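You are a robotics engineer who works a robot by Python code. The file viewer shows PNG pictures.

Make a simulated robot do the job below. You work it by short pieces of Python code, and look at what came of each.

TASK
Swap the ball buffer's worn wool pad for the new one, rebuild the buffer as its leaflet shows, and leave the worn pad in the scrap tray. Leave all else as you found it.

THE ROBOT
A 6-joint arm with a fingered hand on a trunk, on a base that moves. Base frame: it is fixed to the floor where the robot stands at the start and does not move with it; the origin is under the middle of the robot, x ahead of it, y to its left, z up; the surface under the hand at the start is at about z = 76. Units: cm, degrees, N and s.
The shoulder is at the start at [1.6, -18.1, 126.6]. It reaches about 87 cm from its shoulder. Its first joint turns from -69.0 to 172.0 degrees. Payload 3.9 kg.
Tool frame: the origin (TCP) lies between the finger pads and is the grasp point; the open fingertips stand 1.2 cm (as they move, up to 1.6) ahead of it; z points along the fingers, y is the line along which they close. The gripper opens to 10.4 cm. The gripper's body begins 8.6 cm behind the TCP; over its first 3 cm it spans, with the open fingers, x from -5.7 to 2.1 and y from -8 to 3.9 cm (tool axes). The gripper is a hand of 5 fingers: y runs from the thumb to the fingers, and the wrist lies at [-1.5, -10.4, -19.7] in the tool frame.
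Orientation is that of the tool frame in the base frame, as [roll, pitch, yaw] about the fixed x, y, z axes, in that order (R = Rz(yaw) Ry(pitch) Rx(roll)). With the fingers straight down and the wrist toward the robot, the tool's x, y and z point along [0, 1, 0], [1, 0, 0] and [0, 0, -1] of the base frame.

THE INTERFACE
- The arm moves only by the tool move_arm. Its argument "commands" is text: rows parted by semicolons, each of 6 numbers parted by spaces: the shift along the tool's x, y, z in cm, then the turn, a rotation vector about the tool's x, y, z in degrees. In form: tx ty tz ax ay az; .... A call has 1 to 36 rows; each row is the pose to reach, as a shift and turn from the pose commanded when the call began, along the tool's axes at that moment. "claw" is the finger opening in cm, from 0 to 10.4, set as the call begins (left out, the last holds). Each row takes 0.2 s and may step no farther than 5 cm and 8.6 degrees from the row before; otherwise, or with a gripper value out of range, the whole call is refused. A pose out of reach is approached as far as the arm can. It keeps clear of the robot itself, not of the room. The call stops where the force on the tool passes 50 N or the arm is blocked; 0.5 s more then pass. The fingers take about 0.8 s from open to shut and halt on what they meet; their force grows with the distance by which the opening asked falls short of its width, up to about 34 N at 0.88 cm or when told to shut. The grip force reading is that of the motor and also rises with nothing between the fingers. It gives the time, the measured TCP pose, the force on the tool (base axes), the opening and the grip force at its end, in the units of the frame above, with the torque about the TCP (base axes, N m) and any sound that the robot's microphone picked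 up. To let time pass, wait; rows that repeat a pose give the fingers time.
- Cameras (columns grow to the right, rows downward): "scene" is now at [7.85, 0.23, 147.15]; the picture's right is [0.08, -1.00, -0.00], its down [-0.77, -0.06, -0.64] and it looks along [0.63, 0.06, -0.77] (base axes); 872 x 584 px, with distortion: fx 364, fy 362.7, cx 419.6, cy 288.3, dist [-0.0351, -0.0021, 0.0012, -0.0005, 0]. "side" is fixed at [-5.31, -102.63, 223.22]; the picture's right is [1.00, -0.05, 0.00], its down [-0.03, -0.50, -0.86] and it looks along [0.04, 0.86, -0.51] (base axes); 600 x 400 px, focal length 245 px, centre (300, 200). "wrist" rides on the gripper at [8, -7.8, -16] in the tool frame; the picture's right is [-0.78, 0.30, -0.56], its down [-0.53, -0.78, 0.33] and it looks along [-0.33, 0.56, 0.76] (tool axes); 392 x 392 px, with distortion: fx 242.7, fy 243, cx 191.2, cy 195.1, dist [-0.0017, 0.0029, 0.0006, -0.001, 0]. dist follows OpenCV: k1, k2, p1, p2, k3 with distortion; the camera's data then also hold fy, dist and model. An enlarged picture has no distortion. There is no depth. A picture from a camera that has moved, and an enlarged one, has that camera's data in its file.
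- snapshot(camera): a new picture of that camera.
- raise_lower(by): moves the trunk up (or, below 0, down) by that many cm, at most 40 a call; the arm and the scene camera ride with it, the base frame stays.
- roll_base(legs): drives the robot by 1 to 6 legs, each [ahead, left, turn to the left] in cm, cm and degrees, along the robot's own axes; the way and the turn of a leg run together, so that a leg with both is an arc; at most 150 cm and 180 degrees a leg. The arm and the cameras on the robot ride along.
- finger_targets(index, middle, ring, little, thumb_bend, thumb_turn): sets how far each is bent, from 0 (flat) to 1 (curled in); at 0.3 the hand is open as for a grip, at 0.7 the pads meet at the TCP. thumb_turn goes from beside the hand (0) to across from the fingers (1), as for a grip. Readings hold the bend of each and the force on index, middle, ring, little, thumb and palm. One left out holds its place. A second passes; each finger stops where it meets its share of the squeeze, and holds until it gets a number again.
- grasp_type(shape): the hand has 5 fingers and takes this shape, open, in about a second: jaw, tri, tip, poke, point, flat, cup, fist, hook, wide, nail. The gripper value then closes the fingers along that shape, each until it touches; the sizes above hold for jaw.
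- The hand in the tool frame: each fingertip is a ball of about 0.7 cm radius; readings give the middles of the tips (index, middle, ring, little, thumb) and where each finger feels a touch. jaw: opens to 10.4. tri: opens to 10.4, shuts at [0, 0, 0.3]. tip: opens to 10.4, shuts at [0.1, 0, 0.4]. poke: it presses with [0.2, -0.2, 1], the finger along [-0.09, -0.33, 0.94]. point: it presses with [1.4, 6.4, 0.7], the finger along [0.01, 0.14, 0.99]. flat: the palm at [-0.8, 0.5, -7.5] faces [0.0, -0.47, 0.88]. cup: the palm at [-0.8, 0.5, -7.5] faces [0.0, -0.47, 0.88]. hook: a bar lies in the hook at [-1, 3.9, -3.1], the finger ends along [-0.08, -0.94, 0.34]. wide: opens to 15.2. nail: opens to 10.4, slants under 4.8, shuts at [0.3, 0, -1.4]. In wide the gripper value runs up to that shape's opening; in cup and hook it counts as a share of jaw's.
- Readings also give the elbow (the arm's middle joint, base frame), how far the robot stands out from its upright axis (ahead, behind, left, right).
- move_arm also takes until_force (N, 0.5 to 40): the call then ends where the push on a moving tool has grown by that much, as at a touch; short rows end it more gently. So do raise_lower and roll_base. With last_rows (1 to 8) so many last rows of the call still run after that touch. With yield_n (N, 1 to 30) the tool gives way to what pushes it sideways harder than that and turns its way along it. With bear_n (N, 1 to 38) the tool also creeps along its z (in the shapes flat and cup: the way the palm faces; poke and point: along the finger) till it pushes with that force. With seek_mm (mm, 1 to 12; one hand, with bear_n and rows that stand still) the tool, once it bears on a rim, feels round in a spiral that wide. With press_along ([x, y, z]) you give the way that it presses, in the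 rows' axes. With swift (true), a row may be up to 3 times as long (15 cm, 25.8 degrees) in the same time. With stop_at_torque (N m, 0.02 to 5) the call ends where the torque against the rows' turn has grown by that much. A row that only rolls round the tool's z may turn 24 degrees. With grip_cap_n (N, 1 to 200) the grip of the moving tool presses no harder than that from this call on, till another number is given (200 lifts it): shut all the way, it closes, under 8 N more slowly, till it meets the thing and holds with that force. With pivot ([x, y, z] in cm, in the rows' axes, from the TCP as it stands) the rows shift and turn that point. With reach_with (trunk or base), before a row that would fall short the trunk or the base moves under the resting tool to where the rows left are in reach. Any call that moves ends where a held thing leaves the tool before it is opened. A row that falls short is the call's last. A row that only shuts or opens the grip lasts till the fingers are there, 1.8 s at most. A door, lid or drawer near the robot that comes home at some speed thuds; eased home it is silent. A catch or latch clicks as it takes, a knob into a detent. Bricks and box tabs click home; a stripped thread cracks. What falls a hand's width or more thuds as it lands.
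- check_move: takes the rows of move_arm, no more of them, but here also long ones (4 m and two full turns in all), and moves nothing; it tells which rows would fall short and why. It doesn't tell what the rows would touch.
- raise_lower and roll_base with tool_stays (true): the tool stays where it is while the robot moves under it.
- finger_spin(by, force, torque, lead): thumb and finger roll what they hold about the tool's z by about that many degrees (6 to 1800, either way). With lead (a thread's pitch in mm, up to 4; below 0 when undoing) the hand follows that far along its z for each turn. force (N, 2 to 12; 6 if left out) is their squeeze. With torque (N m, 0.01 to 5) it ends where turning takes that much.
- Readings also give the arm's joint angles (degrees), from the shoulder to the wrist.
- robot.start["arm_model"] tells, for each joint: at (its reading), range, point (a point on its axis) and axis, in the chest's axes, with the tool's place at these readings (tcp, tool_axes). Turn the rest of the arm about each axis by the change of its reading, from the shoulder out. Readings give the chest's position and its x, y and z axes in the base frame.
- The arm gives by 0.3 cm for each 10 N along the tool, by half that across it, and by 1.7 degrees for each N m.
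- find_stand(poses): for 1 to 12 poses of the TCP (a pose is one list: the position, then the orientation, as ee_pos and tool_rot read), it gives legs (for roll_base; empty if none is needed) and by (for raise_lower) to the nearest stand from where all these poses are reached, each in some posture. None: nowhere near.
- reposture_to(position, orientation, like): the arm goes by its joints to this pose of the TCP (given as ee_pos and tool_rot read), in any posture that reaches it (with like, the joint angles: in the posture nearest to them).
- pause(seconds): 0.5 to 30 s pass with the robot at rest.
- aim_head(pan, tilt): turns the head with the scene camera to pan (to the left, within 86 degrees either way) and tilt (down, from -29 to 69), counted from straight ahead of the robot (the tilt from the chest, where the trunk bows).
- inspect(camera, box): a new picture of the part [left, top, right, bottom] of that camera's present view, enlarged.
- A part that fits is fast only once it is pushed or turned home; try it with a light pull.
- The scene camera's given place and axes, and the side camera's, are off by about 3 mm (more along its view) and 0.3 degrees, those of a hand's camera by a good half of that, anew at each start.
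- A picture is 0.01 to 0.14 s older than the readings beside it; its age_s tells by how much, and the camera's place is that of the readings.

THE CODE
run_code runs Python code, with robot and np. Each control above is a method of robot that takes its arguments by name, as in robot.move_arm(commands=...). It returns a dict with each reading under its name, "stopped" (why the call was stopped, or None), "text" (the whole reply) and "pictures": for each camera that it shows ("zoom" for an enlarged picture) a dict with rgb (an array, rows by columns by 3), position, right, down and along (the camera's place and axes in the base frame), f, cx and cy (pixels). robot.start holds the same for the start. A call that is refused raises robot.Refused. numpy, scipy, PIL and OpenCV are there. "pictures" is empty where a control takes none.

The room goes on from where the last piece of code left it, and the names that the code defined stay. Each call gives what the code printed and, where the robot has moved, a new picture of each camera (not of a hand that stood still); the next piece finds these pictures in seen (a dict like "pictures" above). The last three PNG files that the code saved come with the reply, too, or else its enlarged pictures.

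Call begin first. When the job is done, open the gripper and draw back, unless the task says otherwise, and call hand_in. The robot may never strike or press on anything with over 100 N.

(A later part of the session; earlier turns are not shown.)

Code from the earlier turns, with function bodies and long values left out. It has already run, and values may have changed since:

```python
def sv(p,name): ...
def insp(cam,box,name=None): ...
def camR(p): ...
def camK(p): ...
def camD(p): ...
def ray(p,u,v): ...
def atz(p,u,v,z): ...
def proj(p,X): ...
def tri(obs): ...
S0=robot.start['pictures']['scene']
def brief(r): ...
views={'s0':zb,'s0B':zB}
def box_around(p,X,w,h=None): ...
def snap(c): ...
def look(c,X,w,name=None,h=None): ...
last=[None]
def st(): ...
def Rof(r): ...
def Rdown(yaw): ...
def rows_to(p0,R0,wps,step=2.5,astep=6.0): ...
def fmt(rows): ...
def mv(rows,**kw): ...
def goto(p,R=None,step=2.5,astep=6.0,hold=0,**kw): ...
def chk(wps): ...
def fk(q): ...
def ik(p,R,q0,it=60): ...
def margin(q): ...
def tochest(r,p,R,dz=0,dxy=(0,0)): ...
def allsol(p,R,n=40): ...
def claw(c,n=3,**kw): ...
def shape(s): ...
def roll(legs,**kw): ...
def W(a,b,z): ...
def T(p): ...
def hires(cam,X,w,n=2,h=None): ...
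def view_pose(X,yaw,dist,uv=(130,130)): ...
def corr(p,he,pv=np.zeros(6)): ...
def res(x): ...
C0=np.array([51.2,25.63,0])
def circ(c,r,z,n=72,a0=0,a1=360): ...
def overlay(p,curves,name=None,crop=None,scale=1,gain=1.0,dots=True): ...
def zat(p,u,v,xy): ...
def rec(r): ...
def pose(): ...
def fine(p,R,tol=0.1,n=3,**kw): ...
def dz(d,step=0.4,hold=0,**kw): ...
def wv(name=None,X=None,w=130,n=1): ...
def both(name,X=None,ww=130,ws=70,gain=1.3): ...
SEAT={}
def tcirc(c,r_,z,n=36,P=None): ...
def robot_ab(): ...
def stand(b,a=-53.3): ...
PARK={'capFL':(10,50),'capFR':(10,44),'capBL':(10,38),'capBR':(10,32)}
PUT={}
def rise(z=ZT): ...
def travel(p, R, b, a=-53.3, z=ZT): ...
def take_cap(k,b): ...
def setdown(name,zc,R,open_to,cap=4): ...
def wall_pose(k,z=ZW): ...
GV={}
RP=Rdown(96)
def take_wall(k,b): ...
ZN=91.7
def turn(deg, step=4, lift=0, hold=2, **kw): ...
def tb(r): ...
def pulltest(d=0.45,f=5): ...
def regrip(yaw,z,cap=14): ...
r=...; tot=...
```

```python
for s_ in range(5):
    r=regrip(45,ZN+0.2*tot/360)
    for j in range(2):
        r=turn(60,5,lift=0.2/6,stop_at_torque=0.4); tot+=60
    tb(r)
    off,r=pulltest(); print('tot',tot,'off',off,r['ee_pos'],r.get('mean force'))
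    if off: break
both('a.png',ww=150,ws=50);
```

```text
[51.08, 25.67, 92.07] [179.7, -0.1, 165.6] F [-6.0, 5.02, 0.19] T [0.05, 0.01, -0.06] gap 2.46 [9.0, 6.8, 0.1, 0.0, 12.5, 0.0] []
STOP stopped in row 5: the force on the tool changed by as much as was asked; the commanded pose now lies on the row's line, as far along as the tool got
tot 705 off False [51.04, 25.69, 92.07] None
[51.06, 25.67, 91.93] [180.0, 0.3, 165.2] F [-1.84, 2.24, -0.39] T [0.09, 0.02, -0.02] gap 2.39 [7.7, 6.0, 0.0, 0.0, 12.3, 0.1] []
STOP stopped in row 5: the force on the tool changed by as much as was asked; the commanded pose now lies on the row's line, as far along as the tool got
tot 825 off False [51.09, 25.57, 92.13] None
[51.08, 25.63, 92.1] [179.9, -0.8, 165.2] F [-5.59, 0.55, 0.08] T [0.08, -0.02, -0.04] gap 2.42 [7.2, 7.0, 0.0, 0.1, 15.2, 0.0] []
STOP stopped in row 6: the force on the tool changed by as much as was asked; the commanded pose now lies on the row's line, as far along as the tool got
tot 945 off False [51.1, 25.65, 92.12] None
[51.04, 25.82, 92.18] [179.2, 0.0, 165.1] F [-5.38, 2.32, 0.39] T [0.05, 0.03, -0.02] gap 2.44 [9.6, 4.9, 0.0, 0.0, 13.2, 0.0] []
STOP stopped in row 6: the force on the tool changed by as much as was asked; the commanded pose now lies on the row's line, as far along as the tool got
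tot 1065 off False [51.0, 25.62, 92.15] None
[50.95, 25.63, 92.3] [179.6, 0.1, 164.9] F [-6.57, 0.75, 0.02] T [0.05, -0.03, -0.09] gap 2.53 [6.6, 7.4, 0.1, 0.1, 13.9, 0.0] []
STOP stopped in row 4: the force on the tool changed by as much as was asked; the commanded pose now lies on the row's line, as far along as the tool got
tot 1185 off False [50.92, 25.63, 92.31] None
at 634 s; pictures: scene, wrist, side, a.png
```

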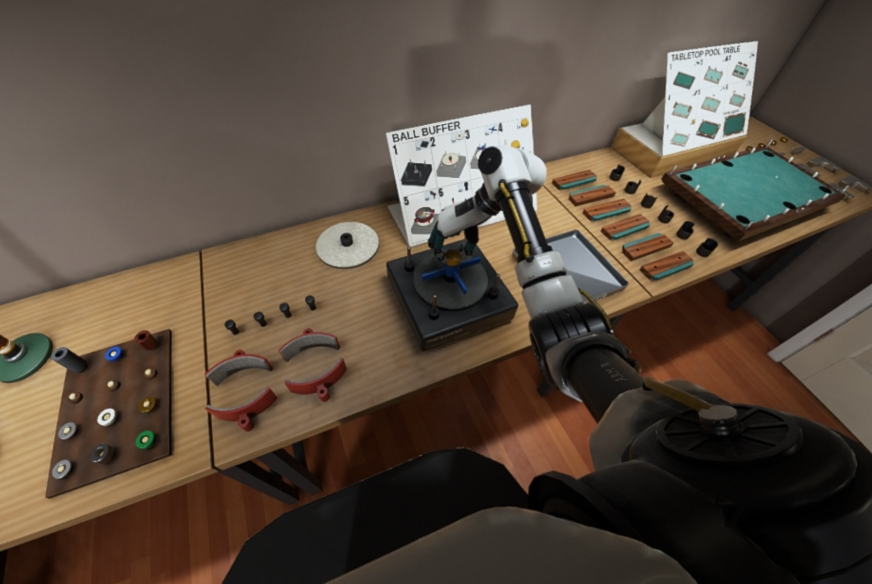

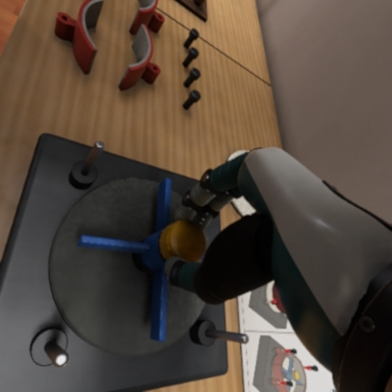

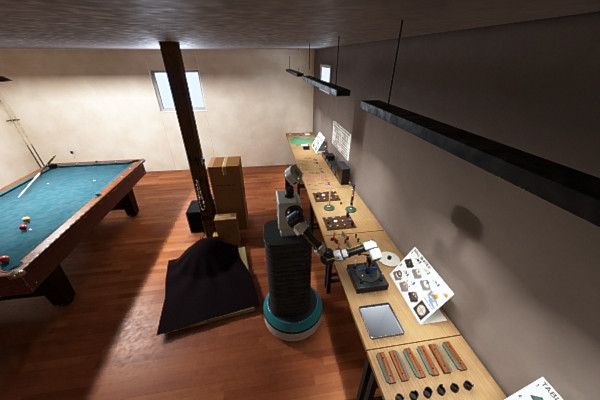

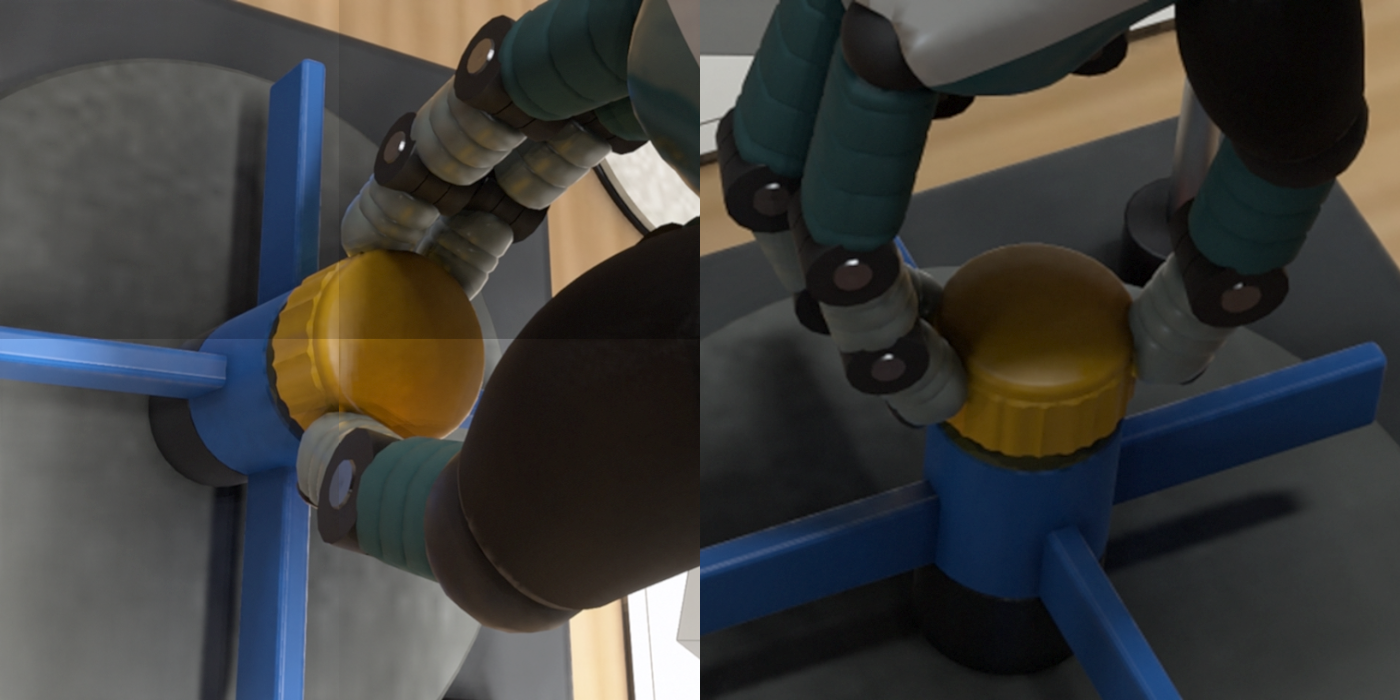

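```python
def relax(n=2,thr=1.5,k=0.025):
    for i in range(n):
        r=last[0]
        if 'mean force' not in r or r['mean force'] is None: r=st()
        F=np.array(r['mean force']);F[2]=0
        if np.linalg.norm(F)<thr: break
        d=np.clip(F*k,-0.2,0.2);r=mv([np.r_[Rof(r).T@d,0,0,0]]*4)
    return last[0]
for s_ in range(5):
    r=regrip(45,ZN+0.16*tot/360)
    for j in range(2):
        r=turn(60,5,lift=0.16/6,stop_at_torque=0.4); tot+=60
    tb(r); r=relax(); tb(r)
    off,r=pulltest(); print('tot',tot,'off',off,r['ee_pos'],r.get('mean force'))
    if off: break
both('a.png',ww=150,ws=50);
```

```text
[51.08, 25.54, 92.15] [179.7, 0.1, 165.0] F [-4.5, 1.22, -0.05] T [-0.01, 0.02, -0.07] gap 2.75 [7.3, 6.4, 0.0, 0.0, 13.1, 0.0] []
[51.03, 25.55, 92.15] [179.7, 0.2, 165.0] F [-2.76, 0.75, -0.13] T [0.03, -0.01, -0.03] gap 2.75 [6.6, 6.9, 0.0, 0.0, 13.3, 0.0] []
STOP stopped in row 5: the force on the tool changed by as much as was asked; the commanded pose now lies on the row's line, as far along as the tool got
tot 1305 off False [50.94, 25.57, 92.2] None
[51.1, 25.54, 92.3] [179.6, 0.0, 164.8] F [-3.23, 4.17, -0.02] T [0.05, 0.01, -0.03] gap 2.46 [9.3, 5.8, 0.0, 0.0, 12.7, 0.0] []
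[51.05, 25.66, 92.3] [179.7, -0.1, 164.8] F [-0.66, 0.48, -0.41] T [0.0, 0.01, -0.04] gap 2.45 [7.5, 5.8, 0.1, 0.0, 13.9, 0.0] []
STOP stopped in row 4: the force on the tool changed by as much as was asked; the commanded pose now lies on the row's line, as far along as the tool got
tot 1425 off False [51.02, 25.7, 92.31] None
[50.96, 25.57, 92.52] [-179.8, 0.0, 165.0] F [-4.63, 1.34, 0.14] T [0.0, 0.03, 0.0] gap 2.44 [7.4, 7.1, 0.0, 0.0, 13.5, 0.0] []
[50.88, 25.6, 92.45] [-179.8, 0.1, 164.9] F [-1.28, -0.43, 0.26] T [-0.02, 0.04, -0.02] gap 2.44 [6.1, 7.4, 0.0, 0.0, 13.8, 0.0] []
tot 1545 off True [51.06, 25.72, 92.74] [-1.3, -0.7, -0.92]
at 691 s; pictures: scene, wrist, side, a.png
```

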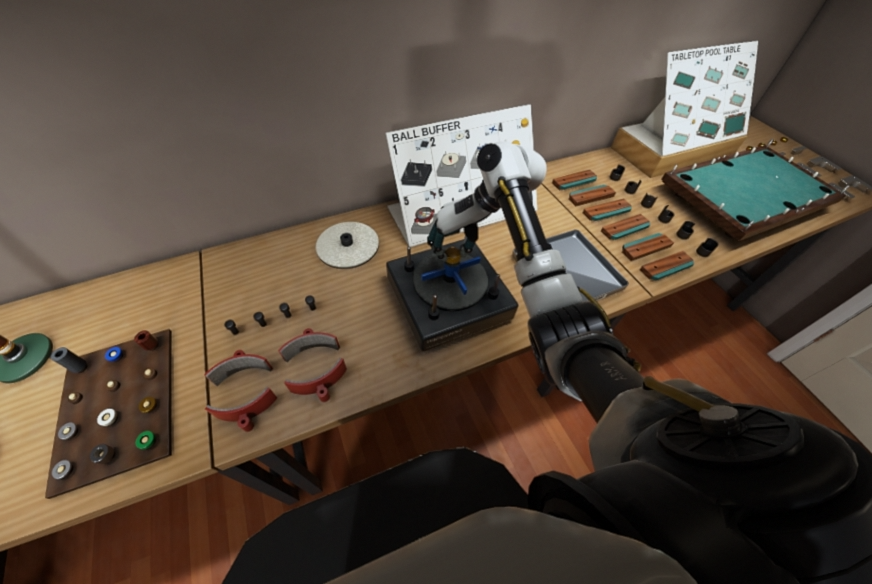

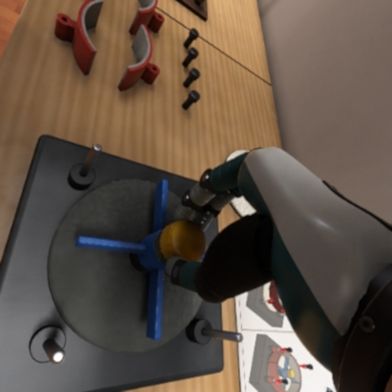

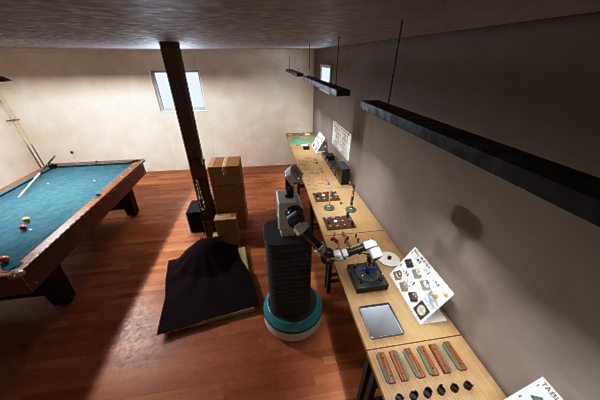

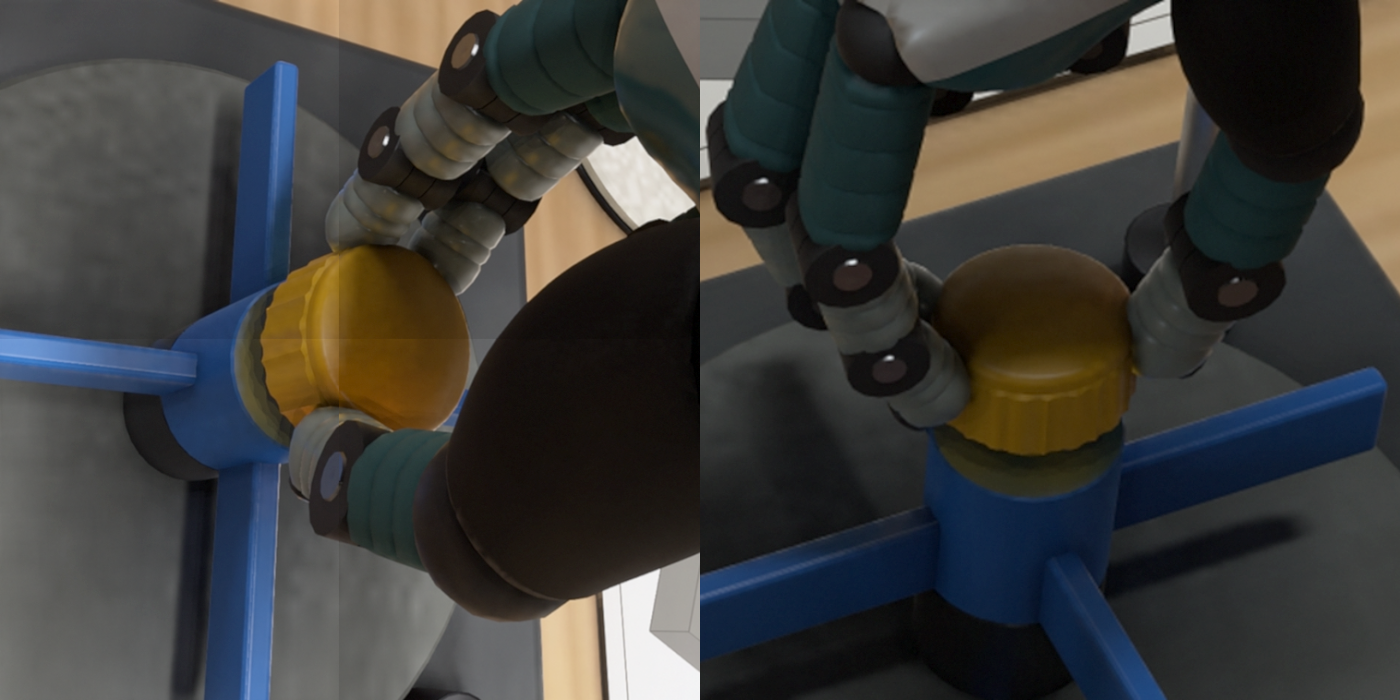

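```python
SEAT['nut_off']=pose(); TOT_OFF=tot
r=dz(1.2,0.2,hold=2,until_force=4); tb(r); assert not r['stopped']
r=dz(3,0.5,hold=2); tb(r)
GV['nut_up']=both('a.png',X=W(0,0,93),ww=130,ws=55)
```

```text
[51.0, 25.59, 94.16] [-179.8, 0.1, 164.9] F [-0.21, -0.23, -0.51] T [-0.03, 0.01, -0.03] gap 2.51 [6.8, 7.8, 0.0, 0.0, 13.6, 0.0] []
[51.04, 25.52, 97.2] [-179.8, 0.1, 164.9] F [-0.21, 0.14, -0.55] T [0.01, -0.02, 0.01] gap 2.51 [6.8, 7.8, 0.0, 0.0, 13.6, 0.0] []
at 695 s; pictures: scene, wrist, side, a.png
```

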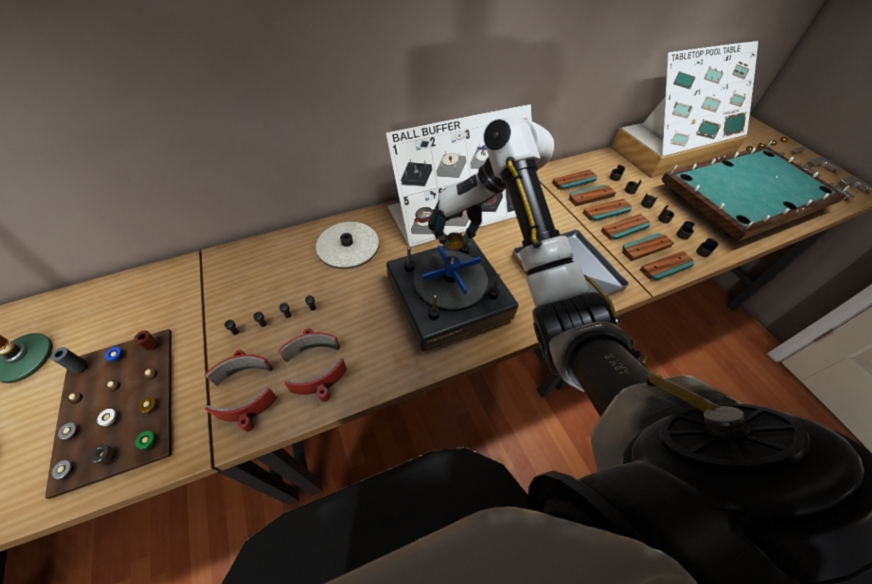

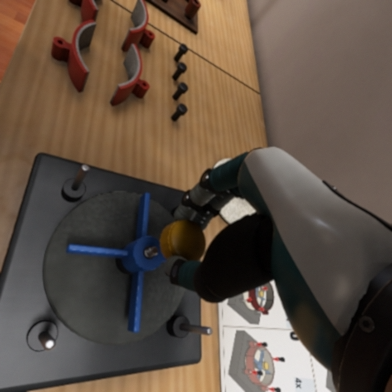

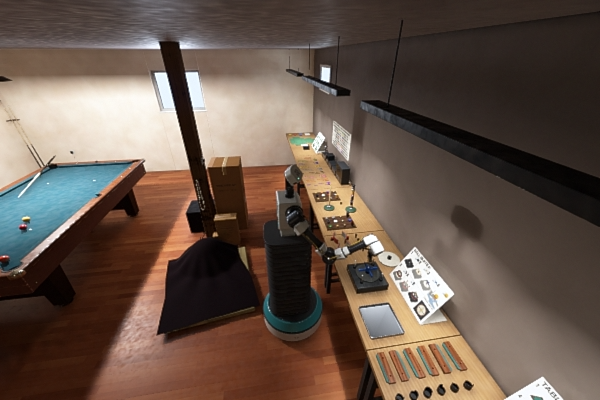

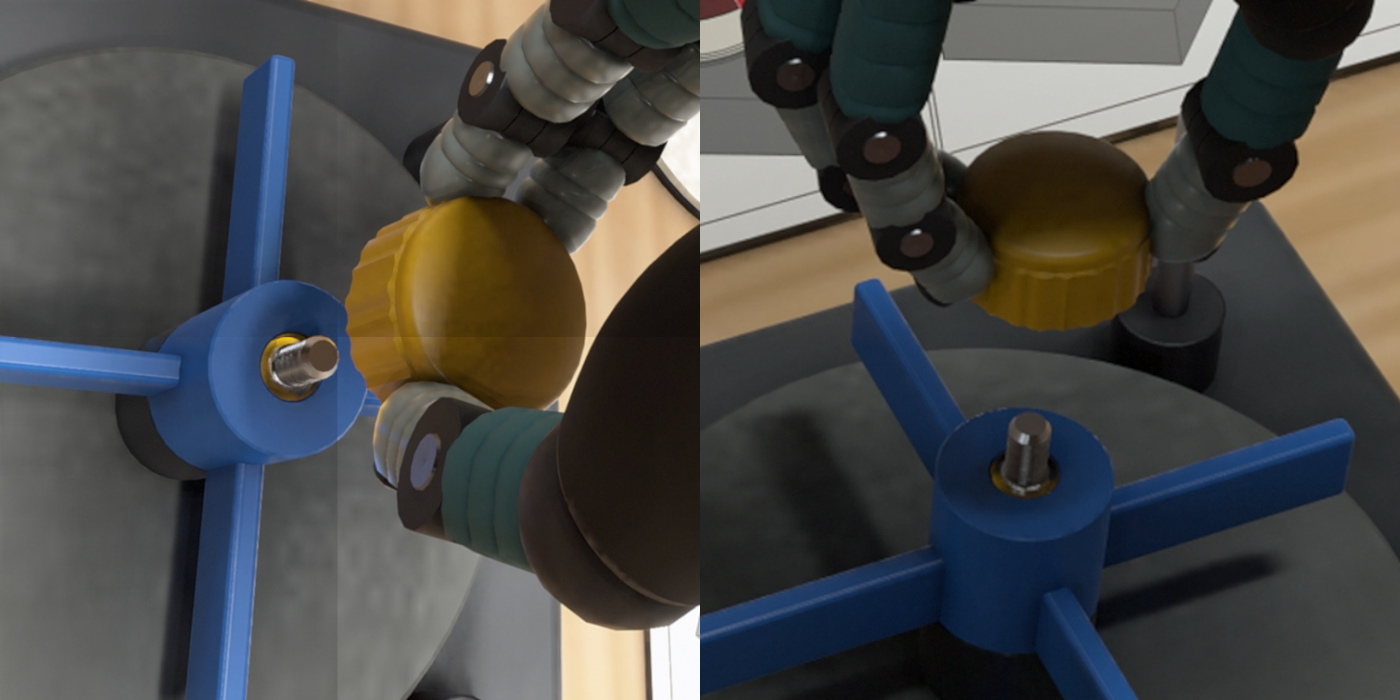

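```python
PARK.update(nut=(-10,22),spider=(7,21.5))
travel(W(*PARK['nut'],90),RP,48,a=-56,z=98); print(last[0]['joint angles'])
setdown('nut',77.4,RP,5.0); GV['nut_put']=wv('b.png',w=130,n=2)
dz(5.5,0.5,until_force=3); wv('c.png',X=PUT['nut'][0],w=200,n=2);
```

```text
[13.5, 8.9, 0.0, 121.7, 8.1, -97.3, 4.9]
STOP stopped in row 12: the force on the tool changed by as much as was asked; the commanded pose now lies on the row's line, as far along as the tool got
t 708.0 stop stopped in row 12: the force on the tool changed by as much as was asked; the commanded pose now lies on the row's line, as far along as the tool got pos [38.96, 46.53, 77.55] rot [-179.9, -0.1, 96.2] F [-1.7, 1.1, 1.3] T [-0.03, -0.01, 0.01] gap 2.52 ff [6.5, 8.7, 0.0, 0.1, 14.8, 0.1]
  seat [38.96, 46.54, 77.55] [-0.33, 0.06, 1.41]
at 715 s; pictures: scene, wrist, side, b.png, c.png
```

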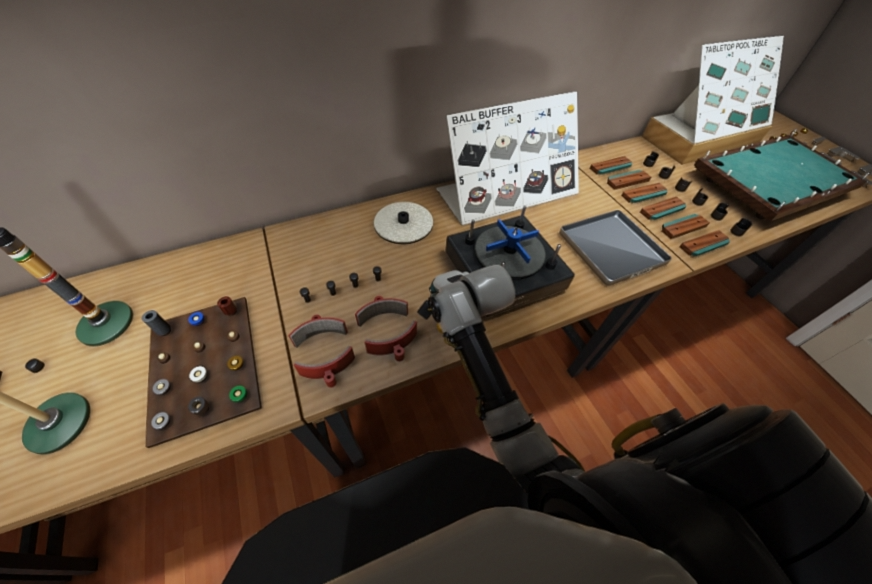

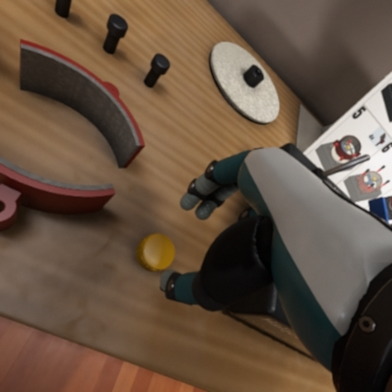

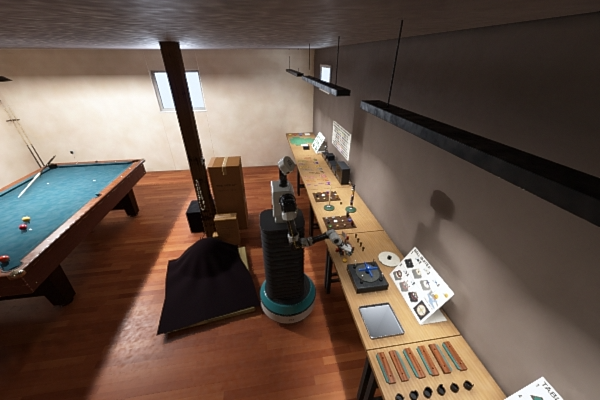

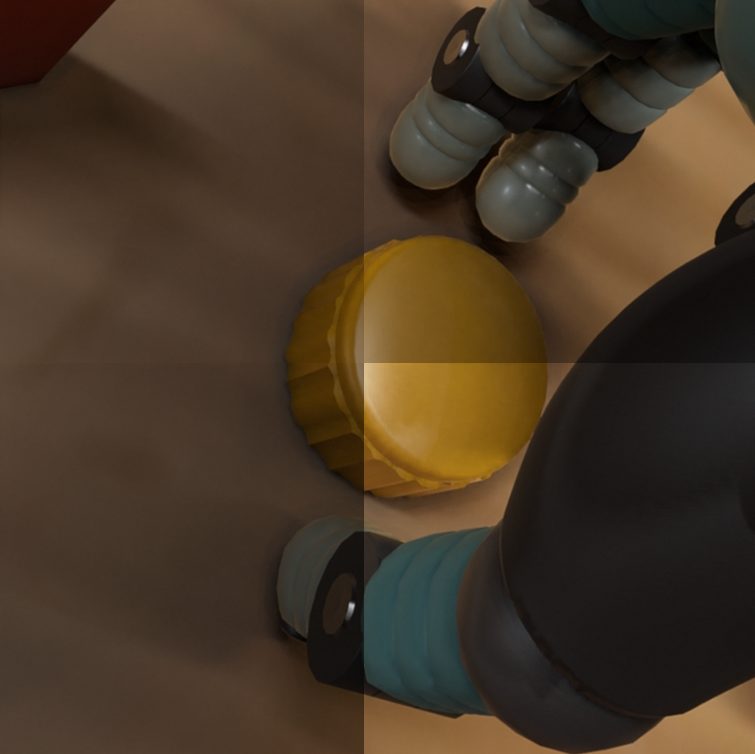

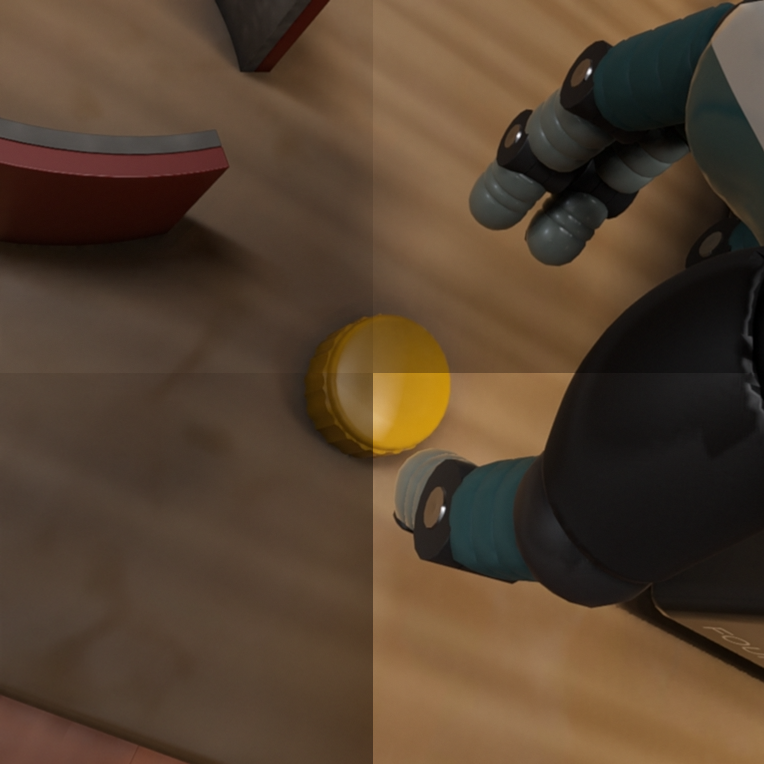

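```python
ZS=90.1; RS=Rdown(141); p=W(0,0,ZS)
claw(5.0,1); travel(p,RS,28,z=98)
goto(p+[0,0,4],RS,step=1.5); fine(p+[0,0,4],RS); r=dz(-4,0.3,until_force=3); brief(r); assert not r['stopped']; fine(p,RS)
r=claw(0,6,grip_cap_n=18); print('grip',r['finger_gap'],r['finger forces'],r['mean force'],r['fingertips'])
SEAT['spider']=pose(); GV['sp_seat']=both('a.png',ww=200,ws=70)
r=dz(0.8,0.1,hold=2,until_force=12); tb(r); assert not r['stopped']
r=relax(); r=dz(2.2,0.2,hold=2,until_force=8); tb(r); assert not r['stopped']
r=relax(); r=dz(5,0.3,hold=2,until_force=8); tb(r)
GV['sp_up']=both('b.png',X=W(0,0,94),ww=200,ws=70)
```

```text
t 729.4 stop None pos [51.12, 25.71, 89.96] rot [179.7, -0.1, 141.2] F [-0.1, 0.6, 0.6] T [-0.01, -0.01, 0.02] gap 4.97 ff [0.0, 0.0, 0.0, 0.1, 0.0, 0.1]
grip 2.41 [7.3, 7.2, 0.1, 0.1, 15.9, 0.0] [-0.87, -0.48, 0.04] [[0.95, 1.64, 0.41], [-0.98, 1.79, 0.43], [-2.45, -0.56, -6.55], [-3.71, -0.63, -6.99], [0.0, -2.17, 0.3]]
[51.09, 25.61, 90.78] [-179.9, -0.2, 141.3] F [-1.63, 0.43, -0.67] T [0.01, -0.01, 0.04] gap 2.35 [5.9, 5.4, 0.0, 0.1, 10.6, 0.0] []
[51.03, 25.56, 93.03] [-179.9, -0.2, 141.3] F [-0.16, -0.07, -0.31] T [0.0, 0.0, 0.0] gap 2.41 [8.4, 7.9, 0.0, 0.0, 15.2, 0.1] []
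[51.04, 25.68, 98.15] [-179.9, -0.1, 141.3] F [-0.52, 0.25, -1.03] T [0.01, -0.02, 0.01] gap 2.4 [8.2, 8.9, 0.1, 0.0, 15.7, 0.0] []
at 744 s; pictures: scene, wrist, side, a.png, b.png
```

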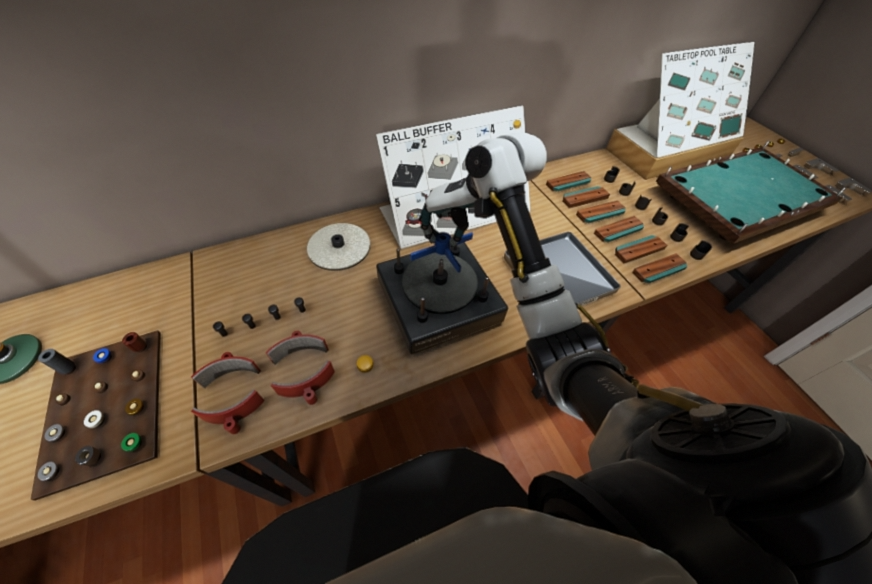

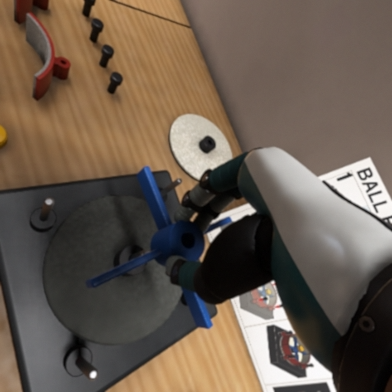

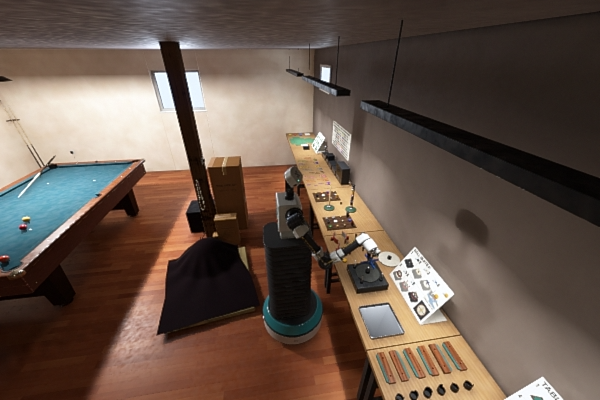

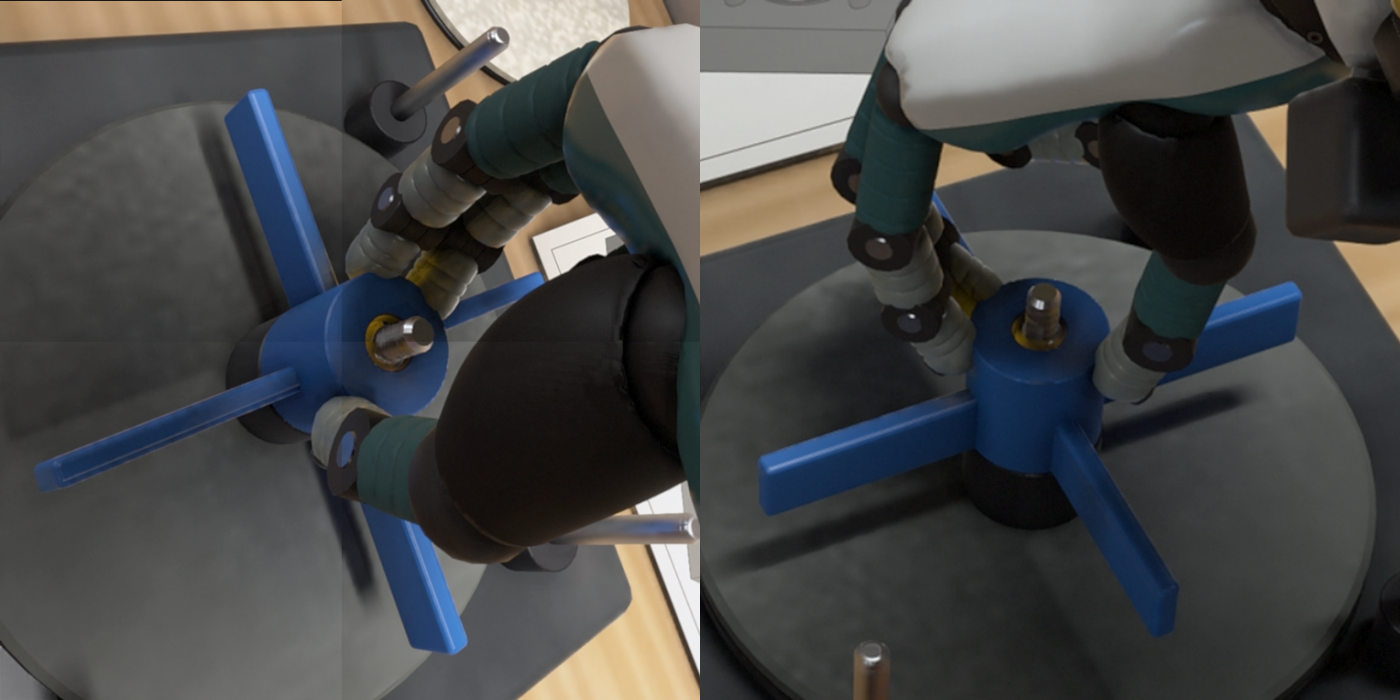

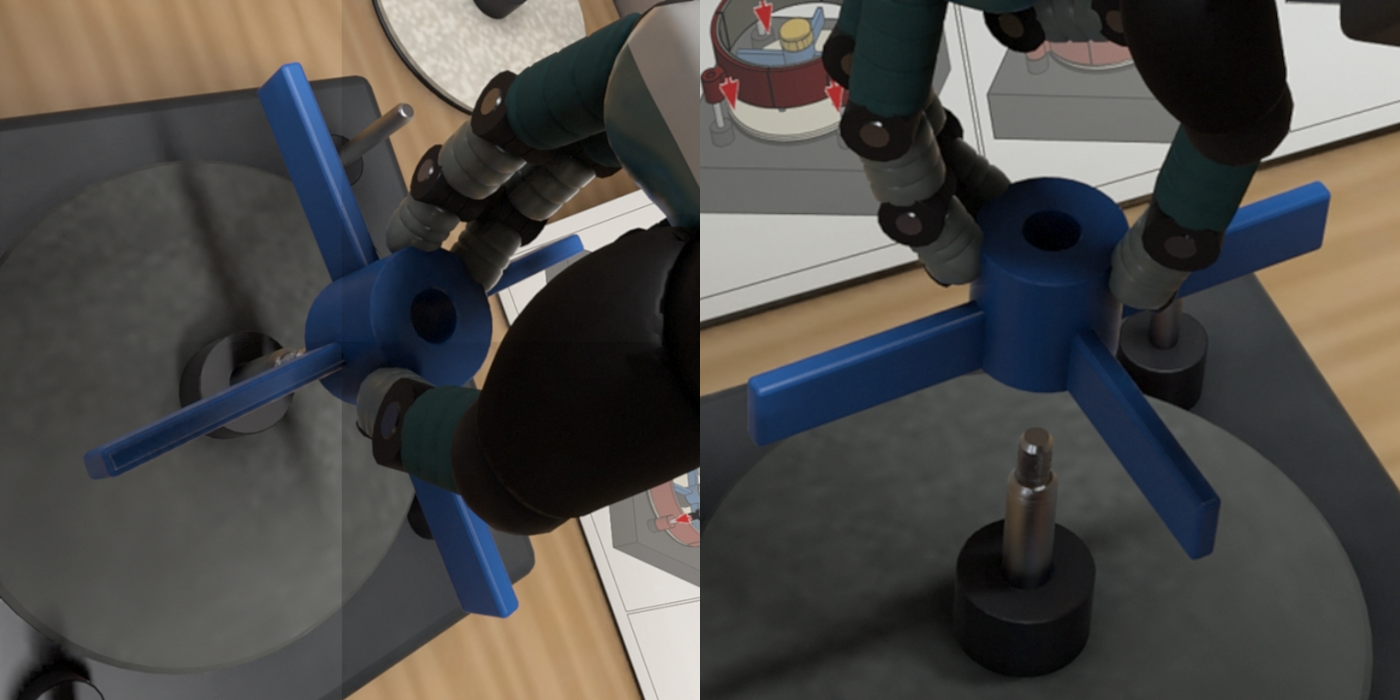

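```python
def setdown(name,zc,R,open_to,cap=4):
    p=W(*PARK[name],zc+1.0)
    r=goto(p+[0,0,2.5],R,step=0.5,until_force=6); assert not r['stopped']
    r=goto(p,R,step=0.5,until_force=5); assert not r['stopped']; fine(p,R,tol=0.2)
    r=dz(-2.0,0.1,until_force=2.5); brief(r); assert r['stopped']
    for i in range(4):
        r=dz(-0.08,0.1,hold=3); print('  seat',r['ee_pos'],r.get('mean force'))
        if r['mean force'][2]>0.7: break
    PUT[name]=pose()
    r=claw(0,3,grip_cap_n=cap); r=claw(open_to,5)
    return r
travel(W(*PARK['spider'],90),RP,46,z=98.5); print(last[0]['joint angles'])
setdown('spider',79.1,RP,5.0); GV['sp_put']=wv('b.png',w=200,n=2)
dz(5.5,0.5,until_force=3); wv('c.png',X=PUT['spider'][0],w=220,n=2);
```

```text
[35.3, 1.1, 0.0, 88.5, 0.8, -86.1, 0.1]
STOP stopped in row 11: the force on the tool changed by as much as was asked; the commanded pose now lies on the row's line, as far along as the tool got
t 762.5 stop stopped in row 11: the force on the tool changed by as much as was asked; the commanded pose now lies on the row's line, as far along as the tool got pos [55.8, 47.76, 79.34] rot [-179.8, -0.2, 96.3] F [0.5, 0.2, 0.5] T [-0.01, 0.02, 0.02] gap 2.62 ff [5.9, 7.2, 0.1, 0.1, 11.2, 0.1]
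  seat [55.79, 47.75, 79.33] [0.0, -0.06, 1.64]
at 769 s; pictures: scene, wrist, side, b.png, c.png
```

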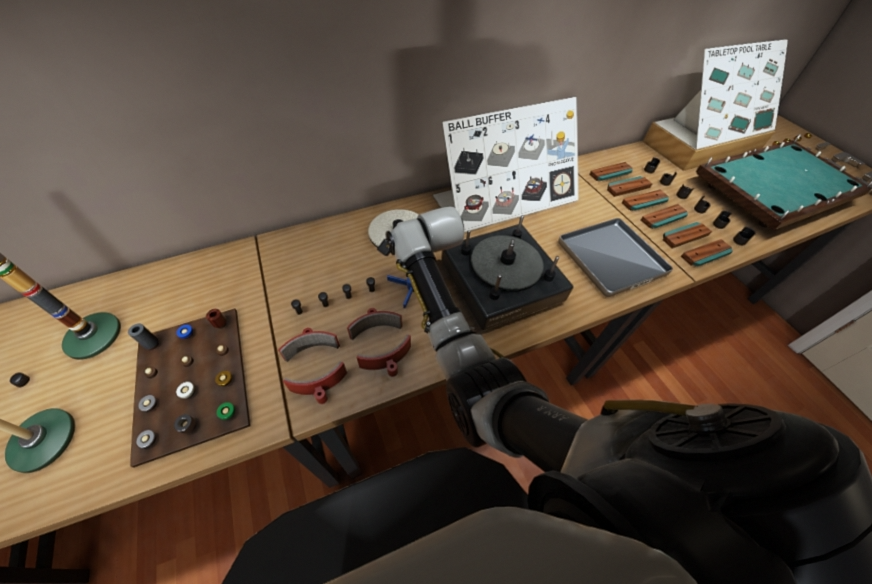

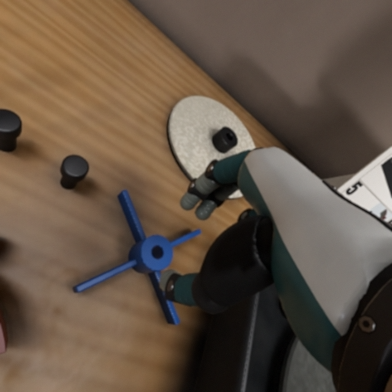

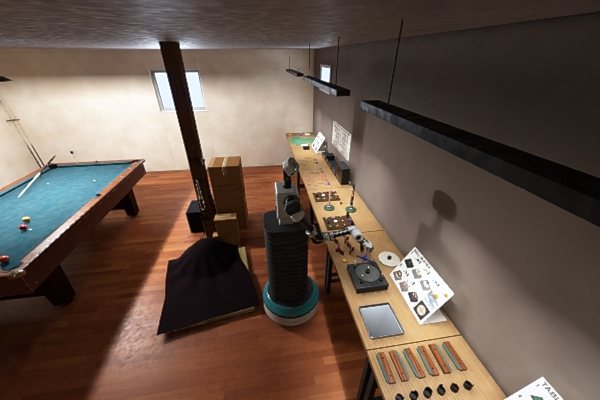

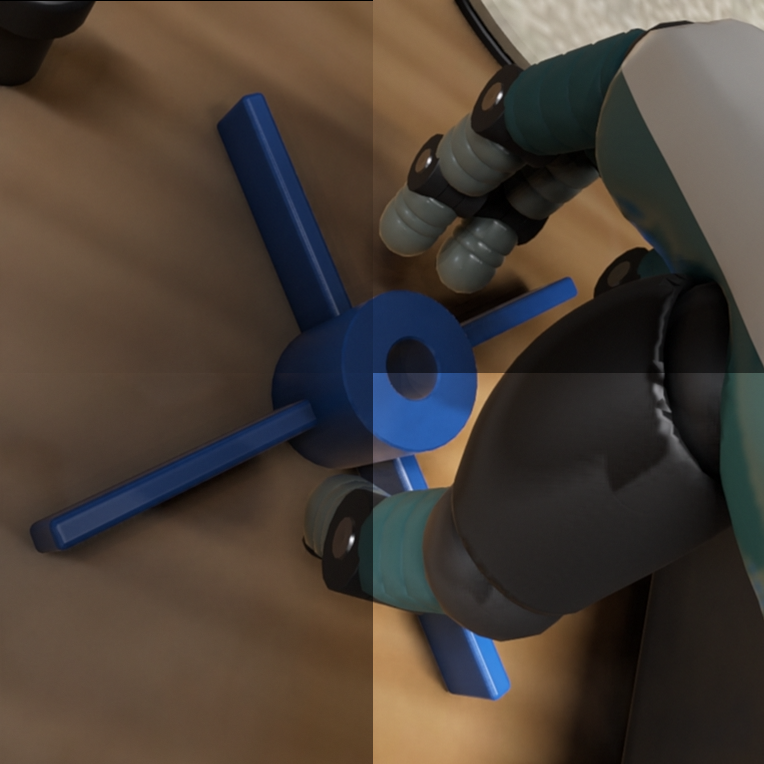

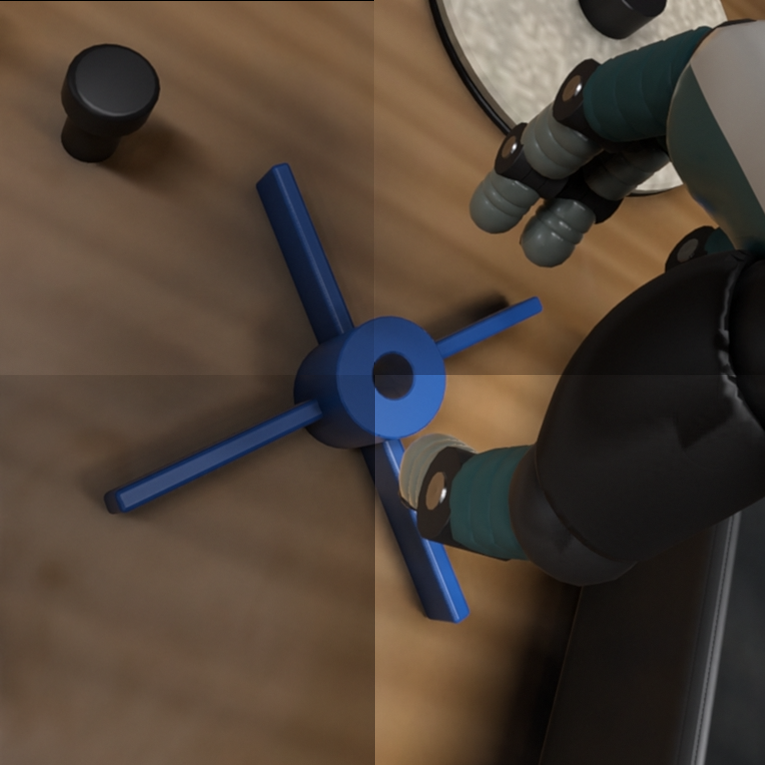

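```python
p,R=view_pose(W(0,0,88),110,30,(120,170)); travel(p,R,22,z=99); r=goto(p,R,hold=3); st(); print(T(p))
views['w6']=hires('wrist',W(0,0,88),220,3); sv(views['w6'],'a.png')
views['tray_s']=look('scene',W(-3.8,-33.3,77),150,'b.png')
```

```text
[-6.17 -8.38 97.46]
at 778 s; pictures: scene, wrist, side, a.png, b.png
```

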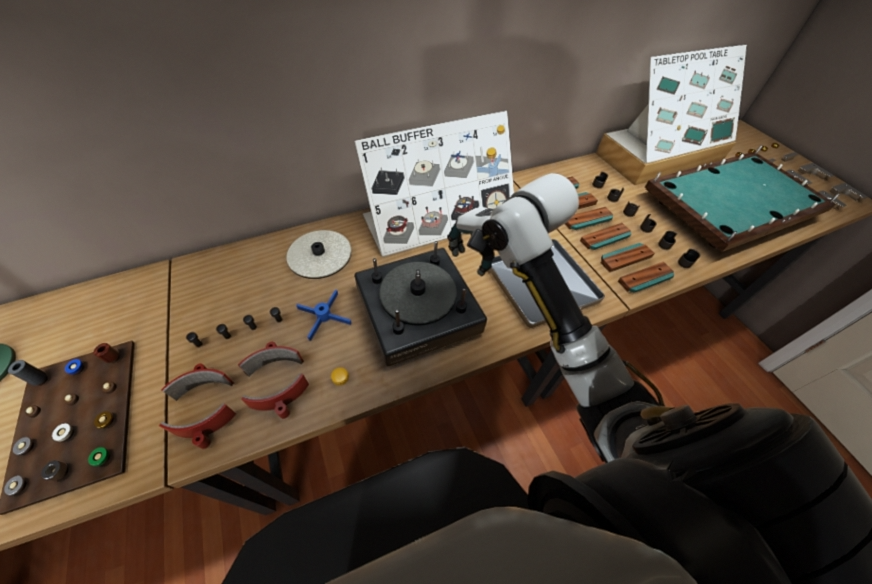

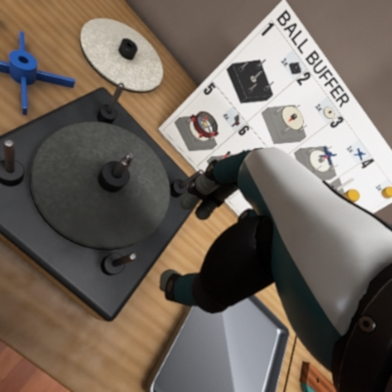

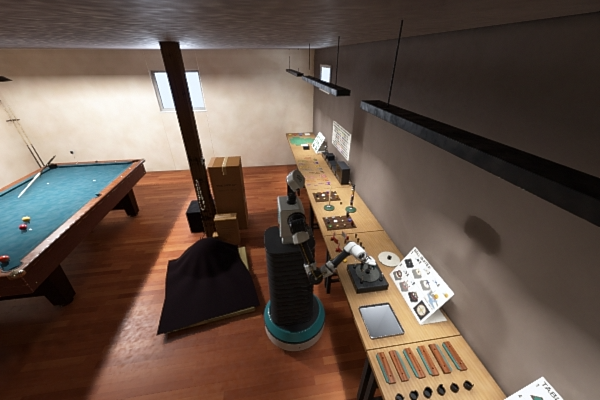

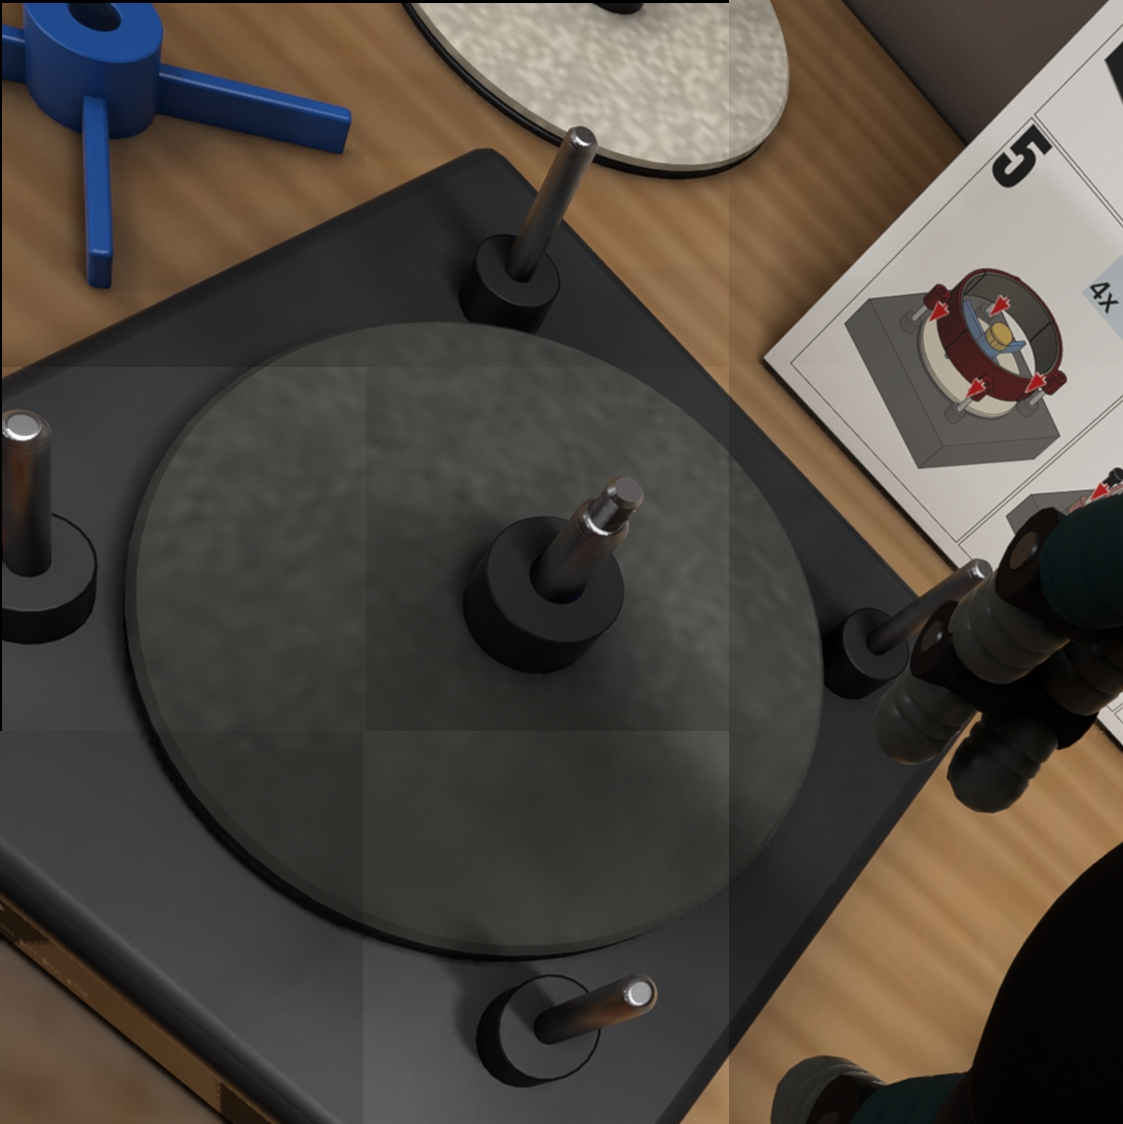

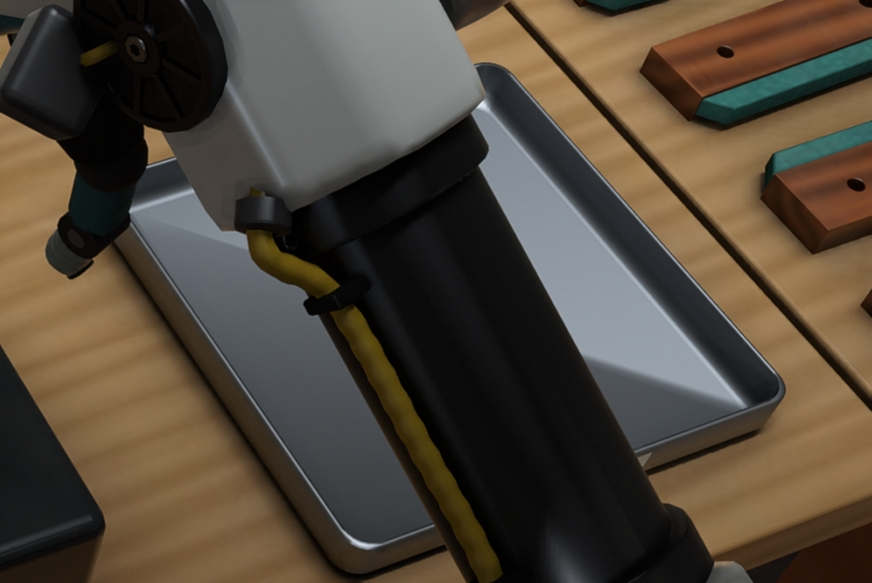

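```python
w5,w6=views['w5'],views['w6']
for k,a,b in (('FL',(67,558),(23,427)),('FR',(728,933),(639,993)),('BL',(478,137),(581,135)),('BR',(937,484),(979,568))):
    print(k,[T(atz(v,*uv,90.65)) for v,uv in ((w5,a),(w6,b))])
print('stud',[T(atz(w6,625,492,z)) for z in (91.6,91.8,92.0)], zat(w6,625,492,C0))
print('hubtop',zat(w6,556,577,C0))
ts=views['tray_s']
print('tray', tri([(ts,781,393),(S0,529.5,386)]),tri([(ts,358,545),(S0,424.5,387)]),tri([(ts,492,65),(S0,512.5,301.5)]))
cs=[T(atz(S0,u,v,77.9)) for u,v in ((423.5,387.5),(530.5,386.5),(513,301),(422,302))];print(cs,np.mean(cs,0))
ZP=86.55; RPd=Rdown(96); p=W(0,0,ZP)
claw(5.0,1); goto(p+[0,0,10],RPd); goto(p+[0,0,7],RPd,step=1.5); fine(p+[0,0,7],RPd); r=dz(-7,0.3,until_force=3); brief(r); assert not r['stopped']; fine(p,RPd)
r=claw(0,6,grip_cap_n=22); print('grip',r['finger_gap'],r['finger forces'],r['mean force'],r['fingertips'])
SEAT['pad']=pose(); GV['pad_seat']=both('a.png',ww=200,ws=70)
```

```text
FL [array([-7.22,  7.34, 90.65]), array([-7.19,  7.22, 90.65])]
FR [array([-7.31, -7.29, 90.65]), array([-7.26, -7.33, 90.65])]
BL [array([ 7.44,  7.32, 90.65]), array([ 7.36,  7.25, 90.65])]
BR [array([ 7.35, -7.28, 90.65]), array([ 7.28, -7.3 , 90.65])]
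stud [array([ 0.12, -0.06, 91.6 ]), array([-0.02, -0.08, 91.8 ]), array([-0.16, -0.1 , 92.  ])] (np.float64(91.757402660788), np.float64(0.07676207322603437))
hubtop (np.float64(87.24138005460728), np.float64(0.05915871314807618))
tray (array([ 41.06, -19.05,  77.88]), [0.27, 0.27]) (array([38.88,  2.13, 78.38]), [0.19, 0.19]) (array([ 63.1 , -17.5 ,  77.01]), [0.13, 0.13])
[array([-14.8 , -21.88,  77.9 ]), array([-15.18, -43.51,  77.9 ]), array([  6.64, -43.96,  77.9 ]), array([  6.9 , -22.15,  77.9 ])] [ -4.11 -32.87  77.9 ]
t 788.2 stop None pos [51.38, 25.64, 86.62] rot [179.9, 0.1, 95.9] F [0.3, -0.2, 0.6] T [0.02, 0.0, 0.0] gap 5.03 ff [0.0, 0.0, 0.0, 0.1, 0.1, 0.1]
grip 2.21 [8.0, 10.5, 0.0, 0.0, 16.5, 0.0] [0.27, -0.16, 0.27] [[0.96, 1.44, 0.41], [-0.83, 1.6, 0.37], [-2.52, -0.7, -6.44], [-3.56, -0.6, -6.92], [-0.06, -2.37, 0.25]]
at 793 s; pictures: scene, wrist, side, a.png
```

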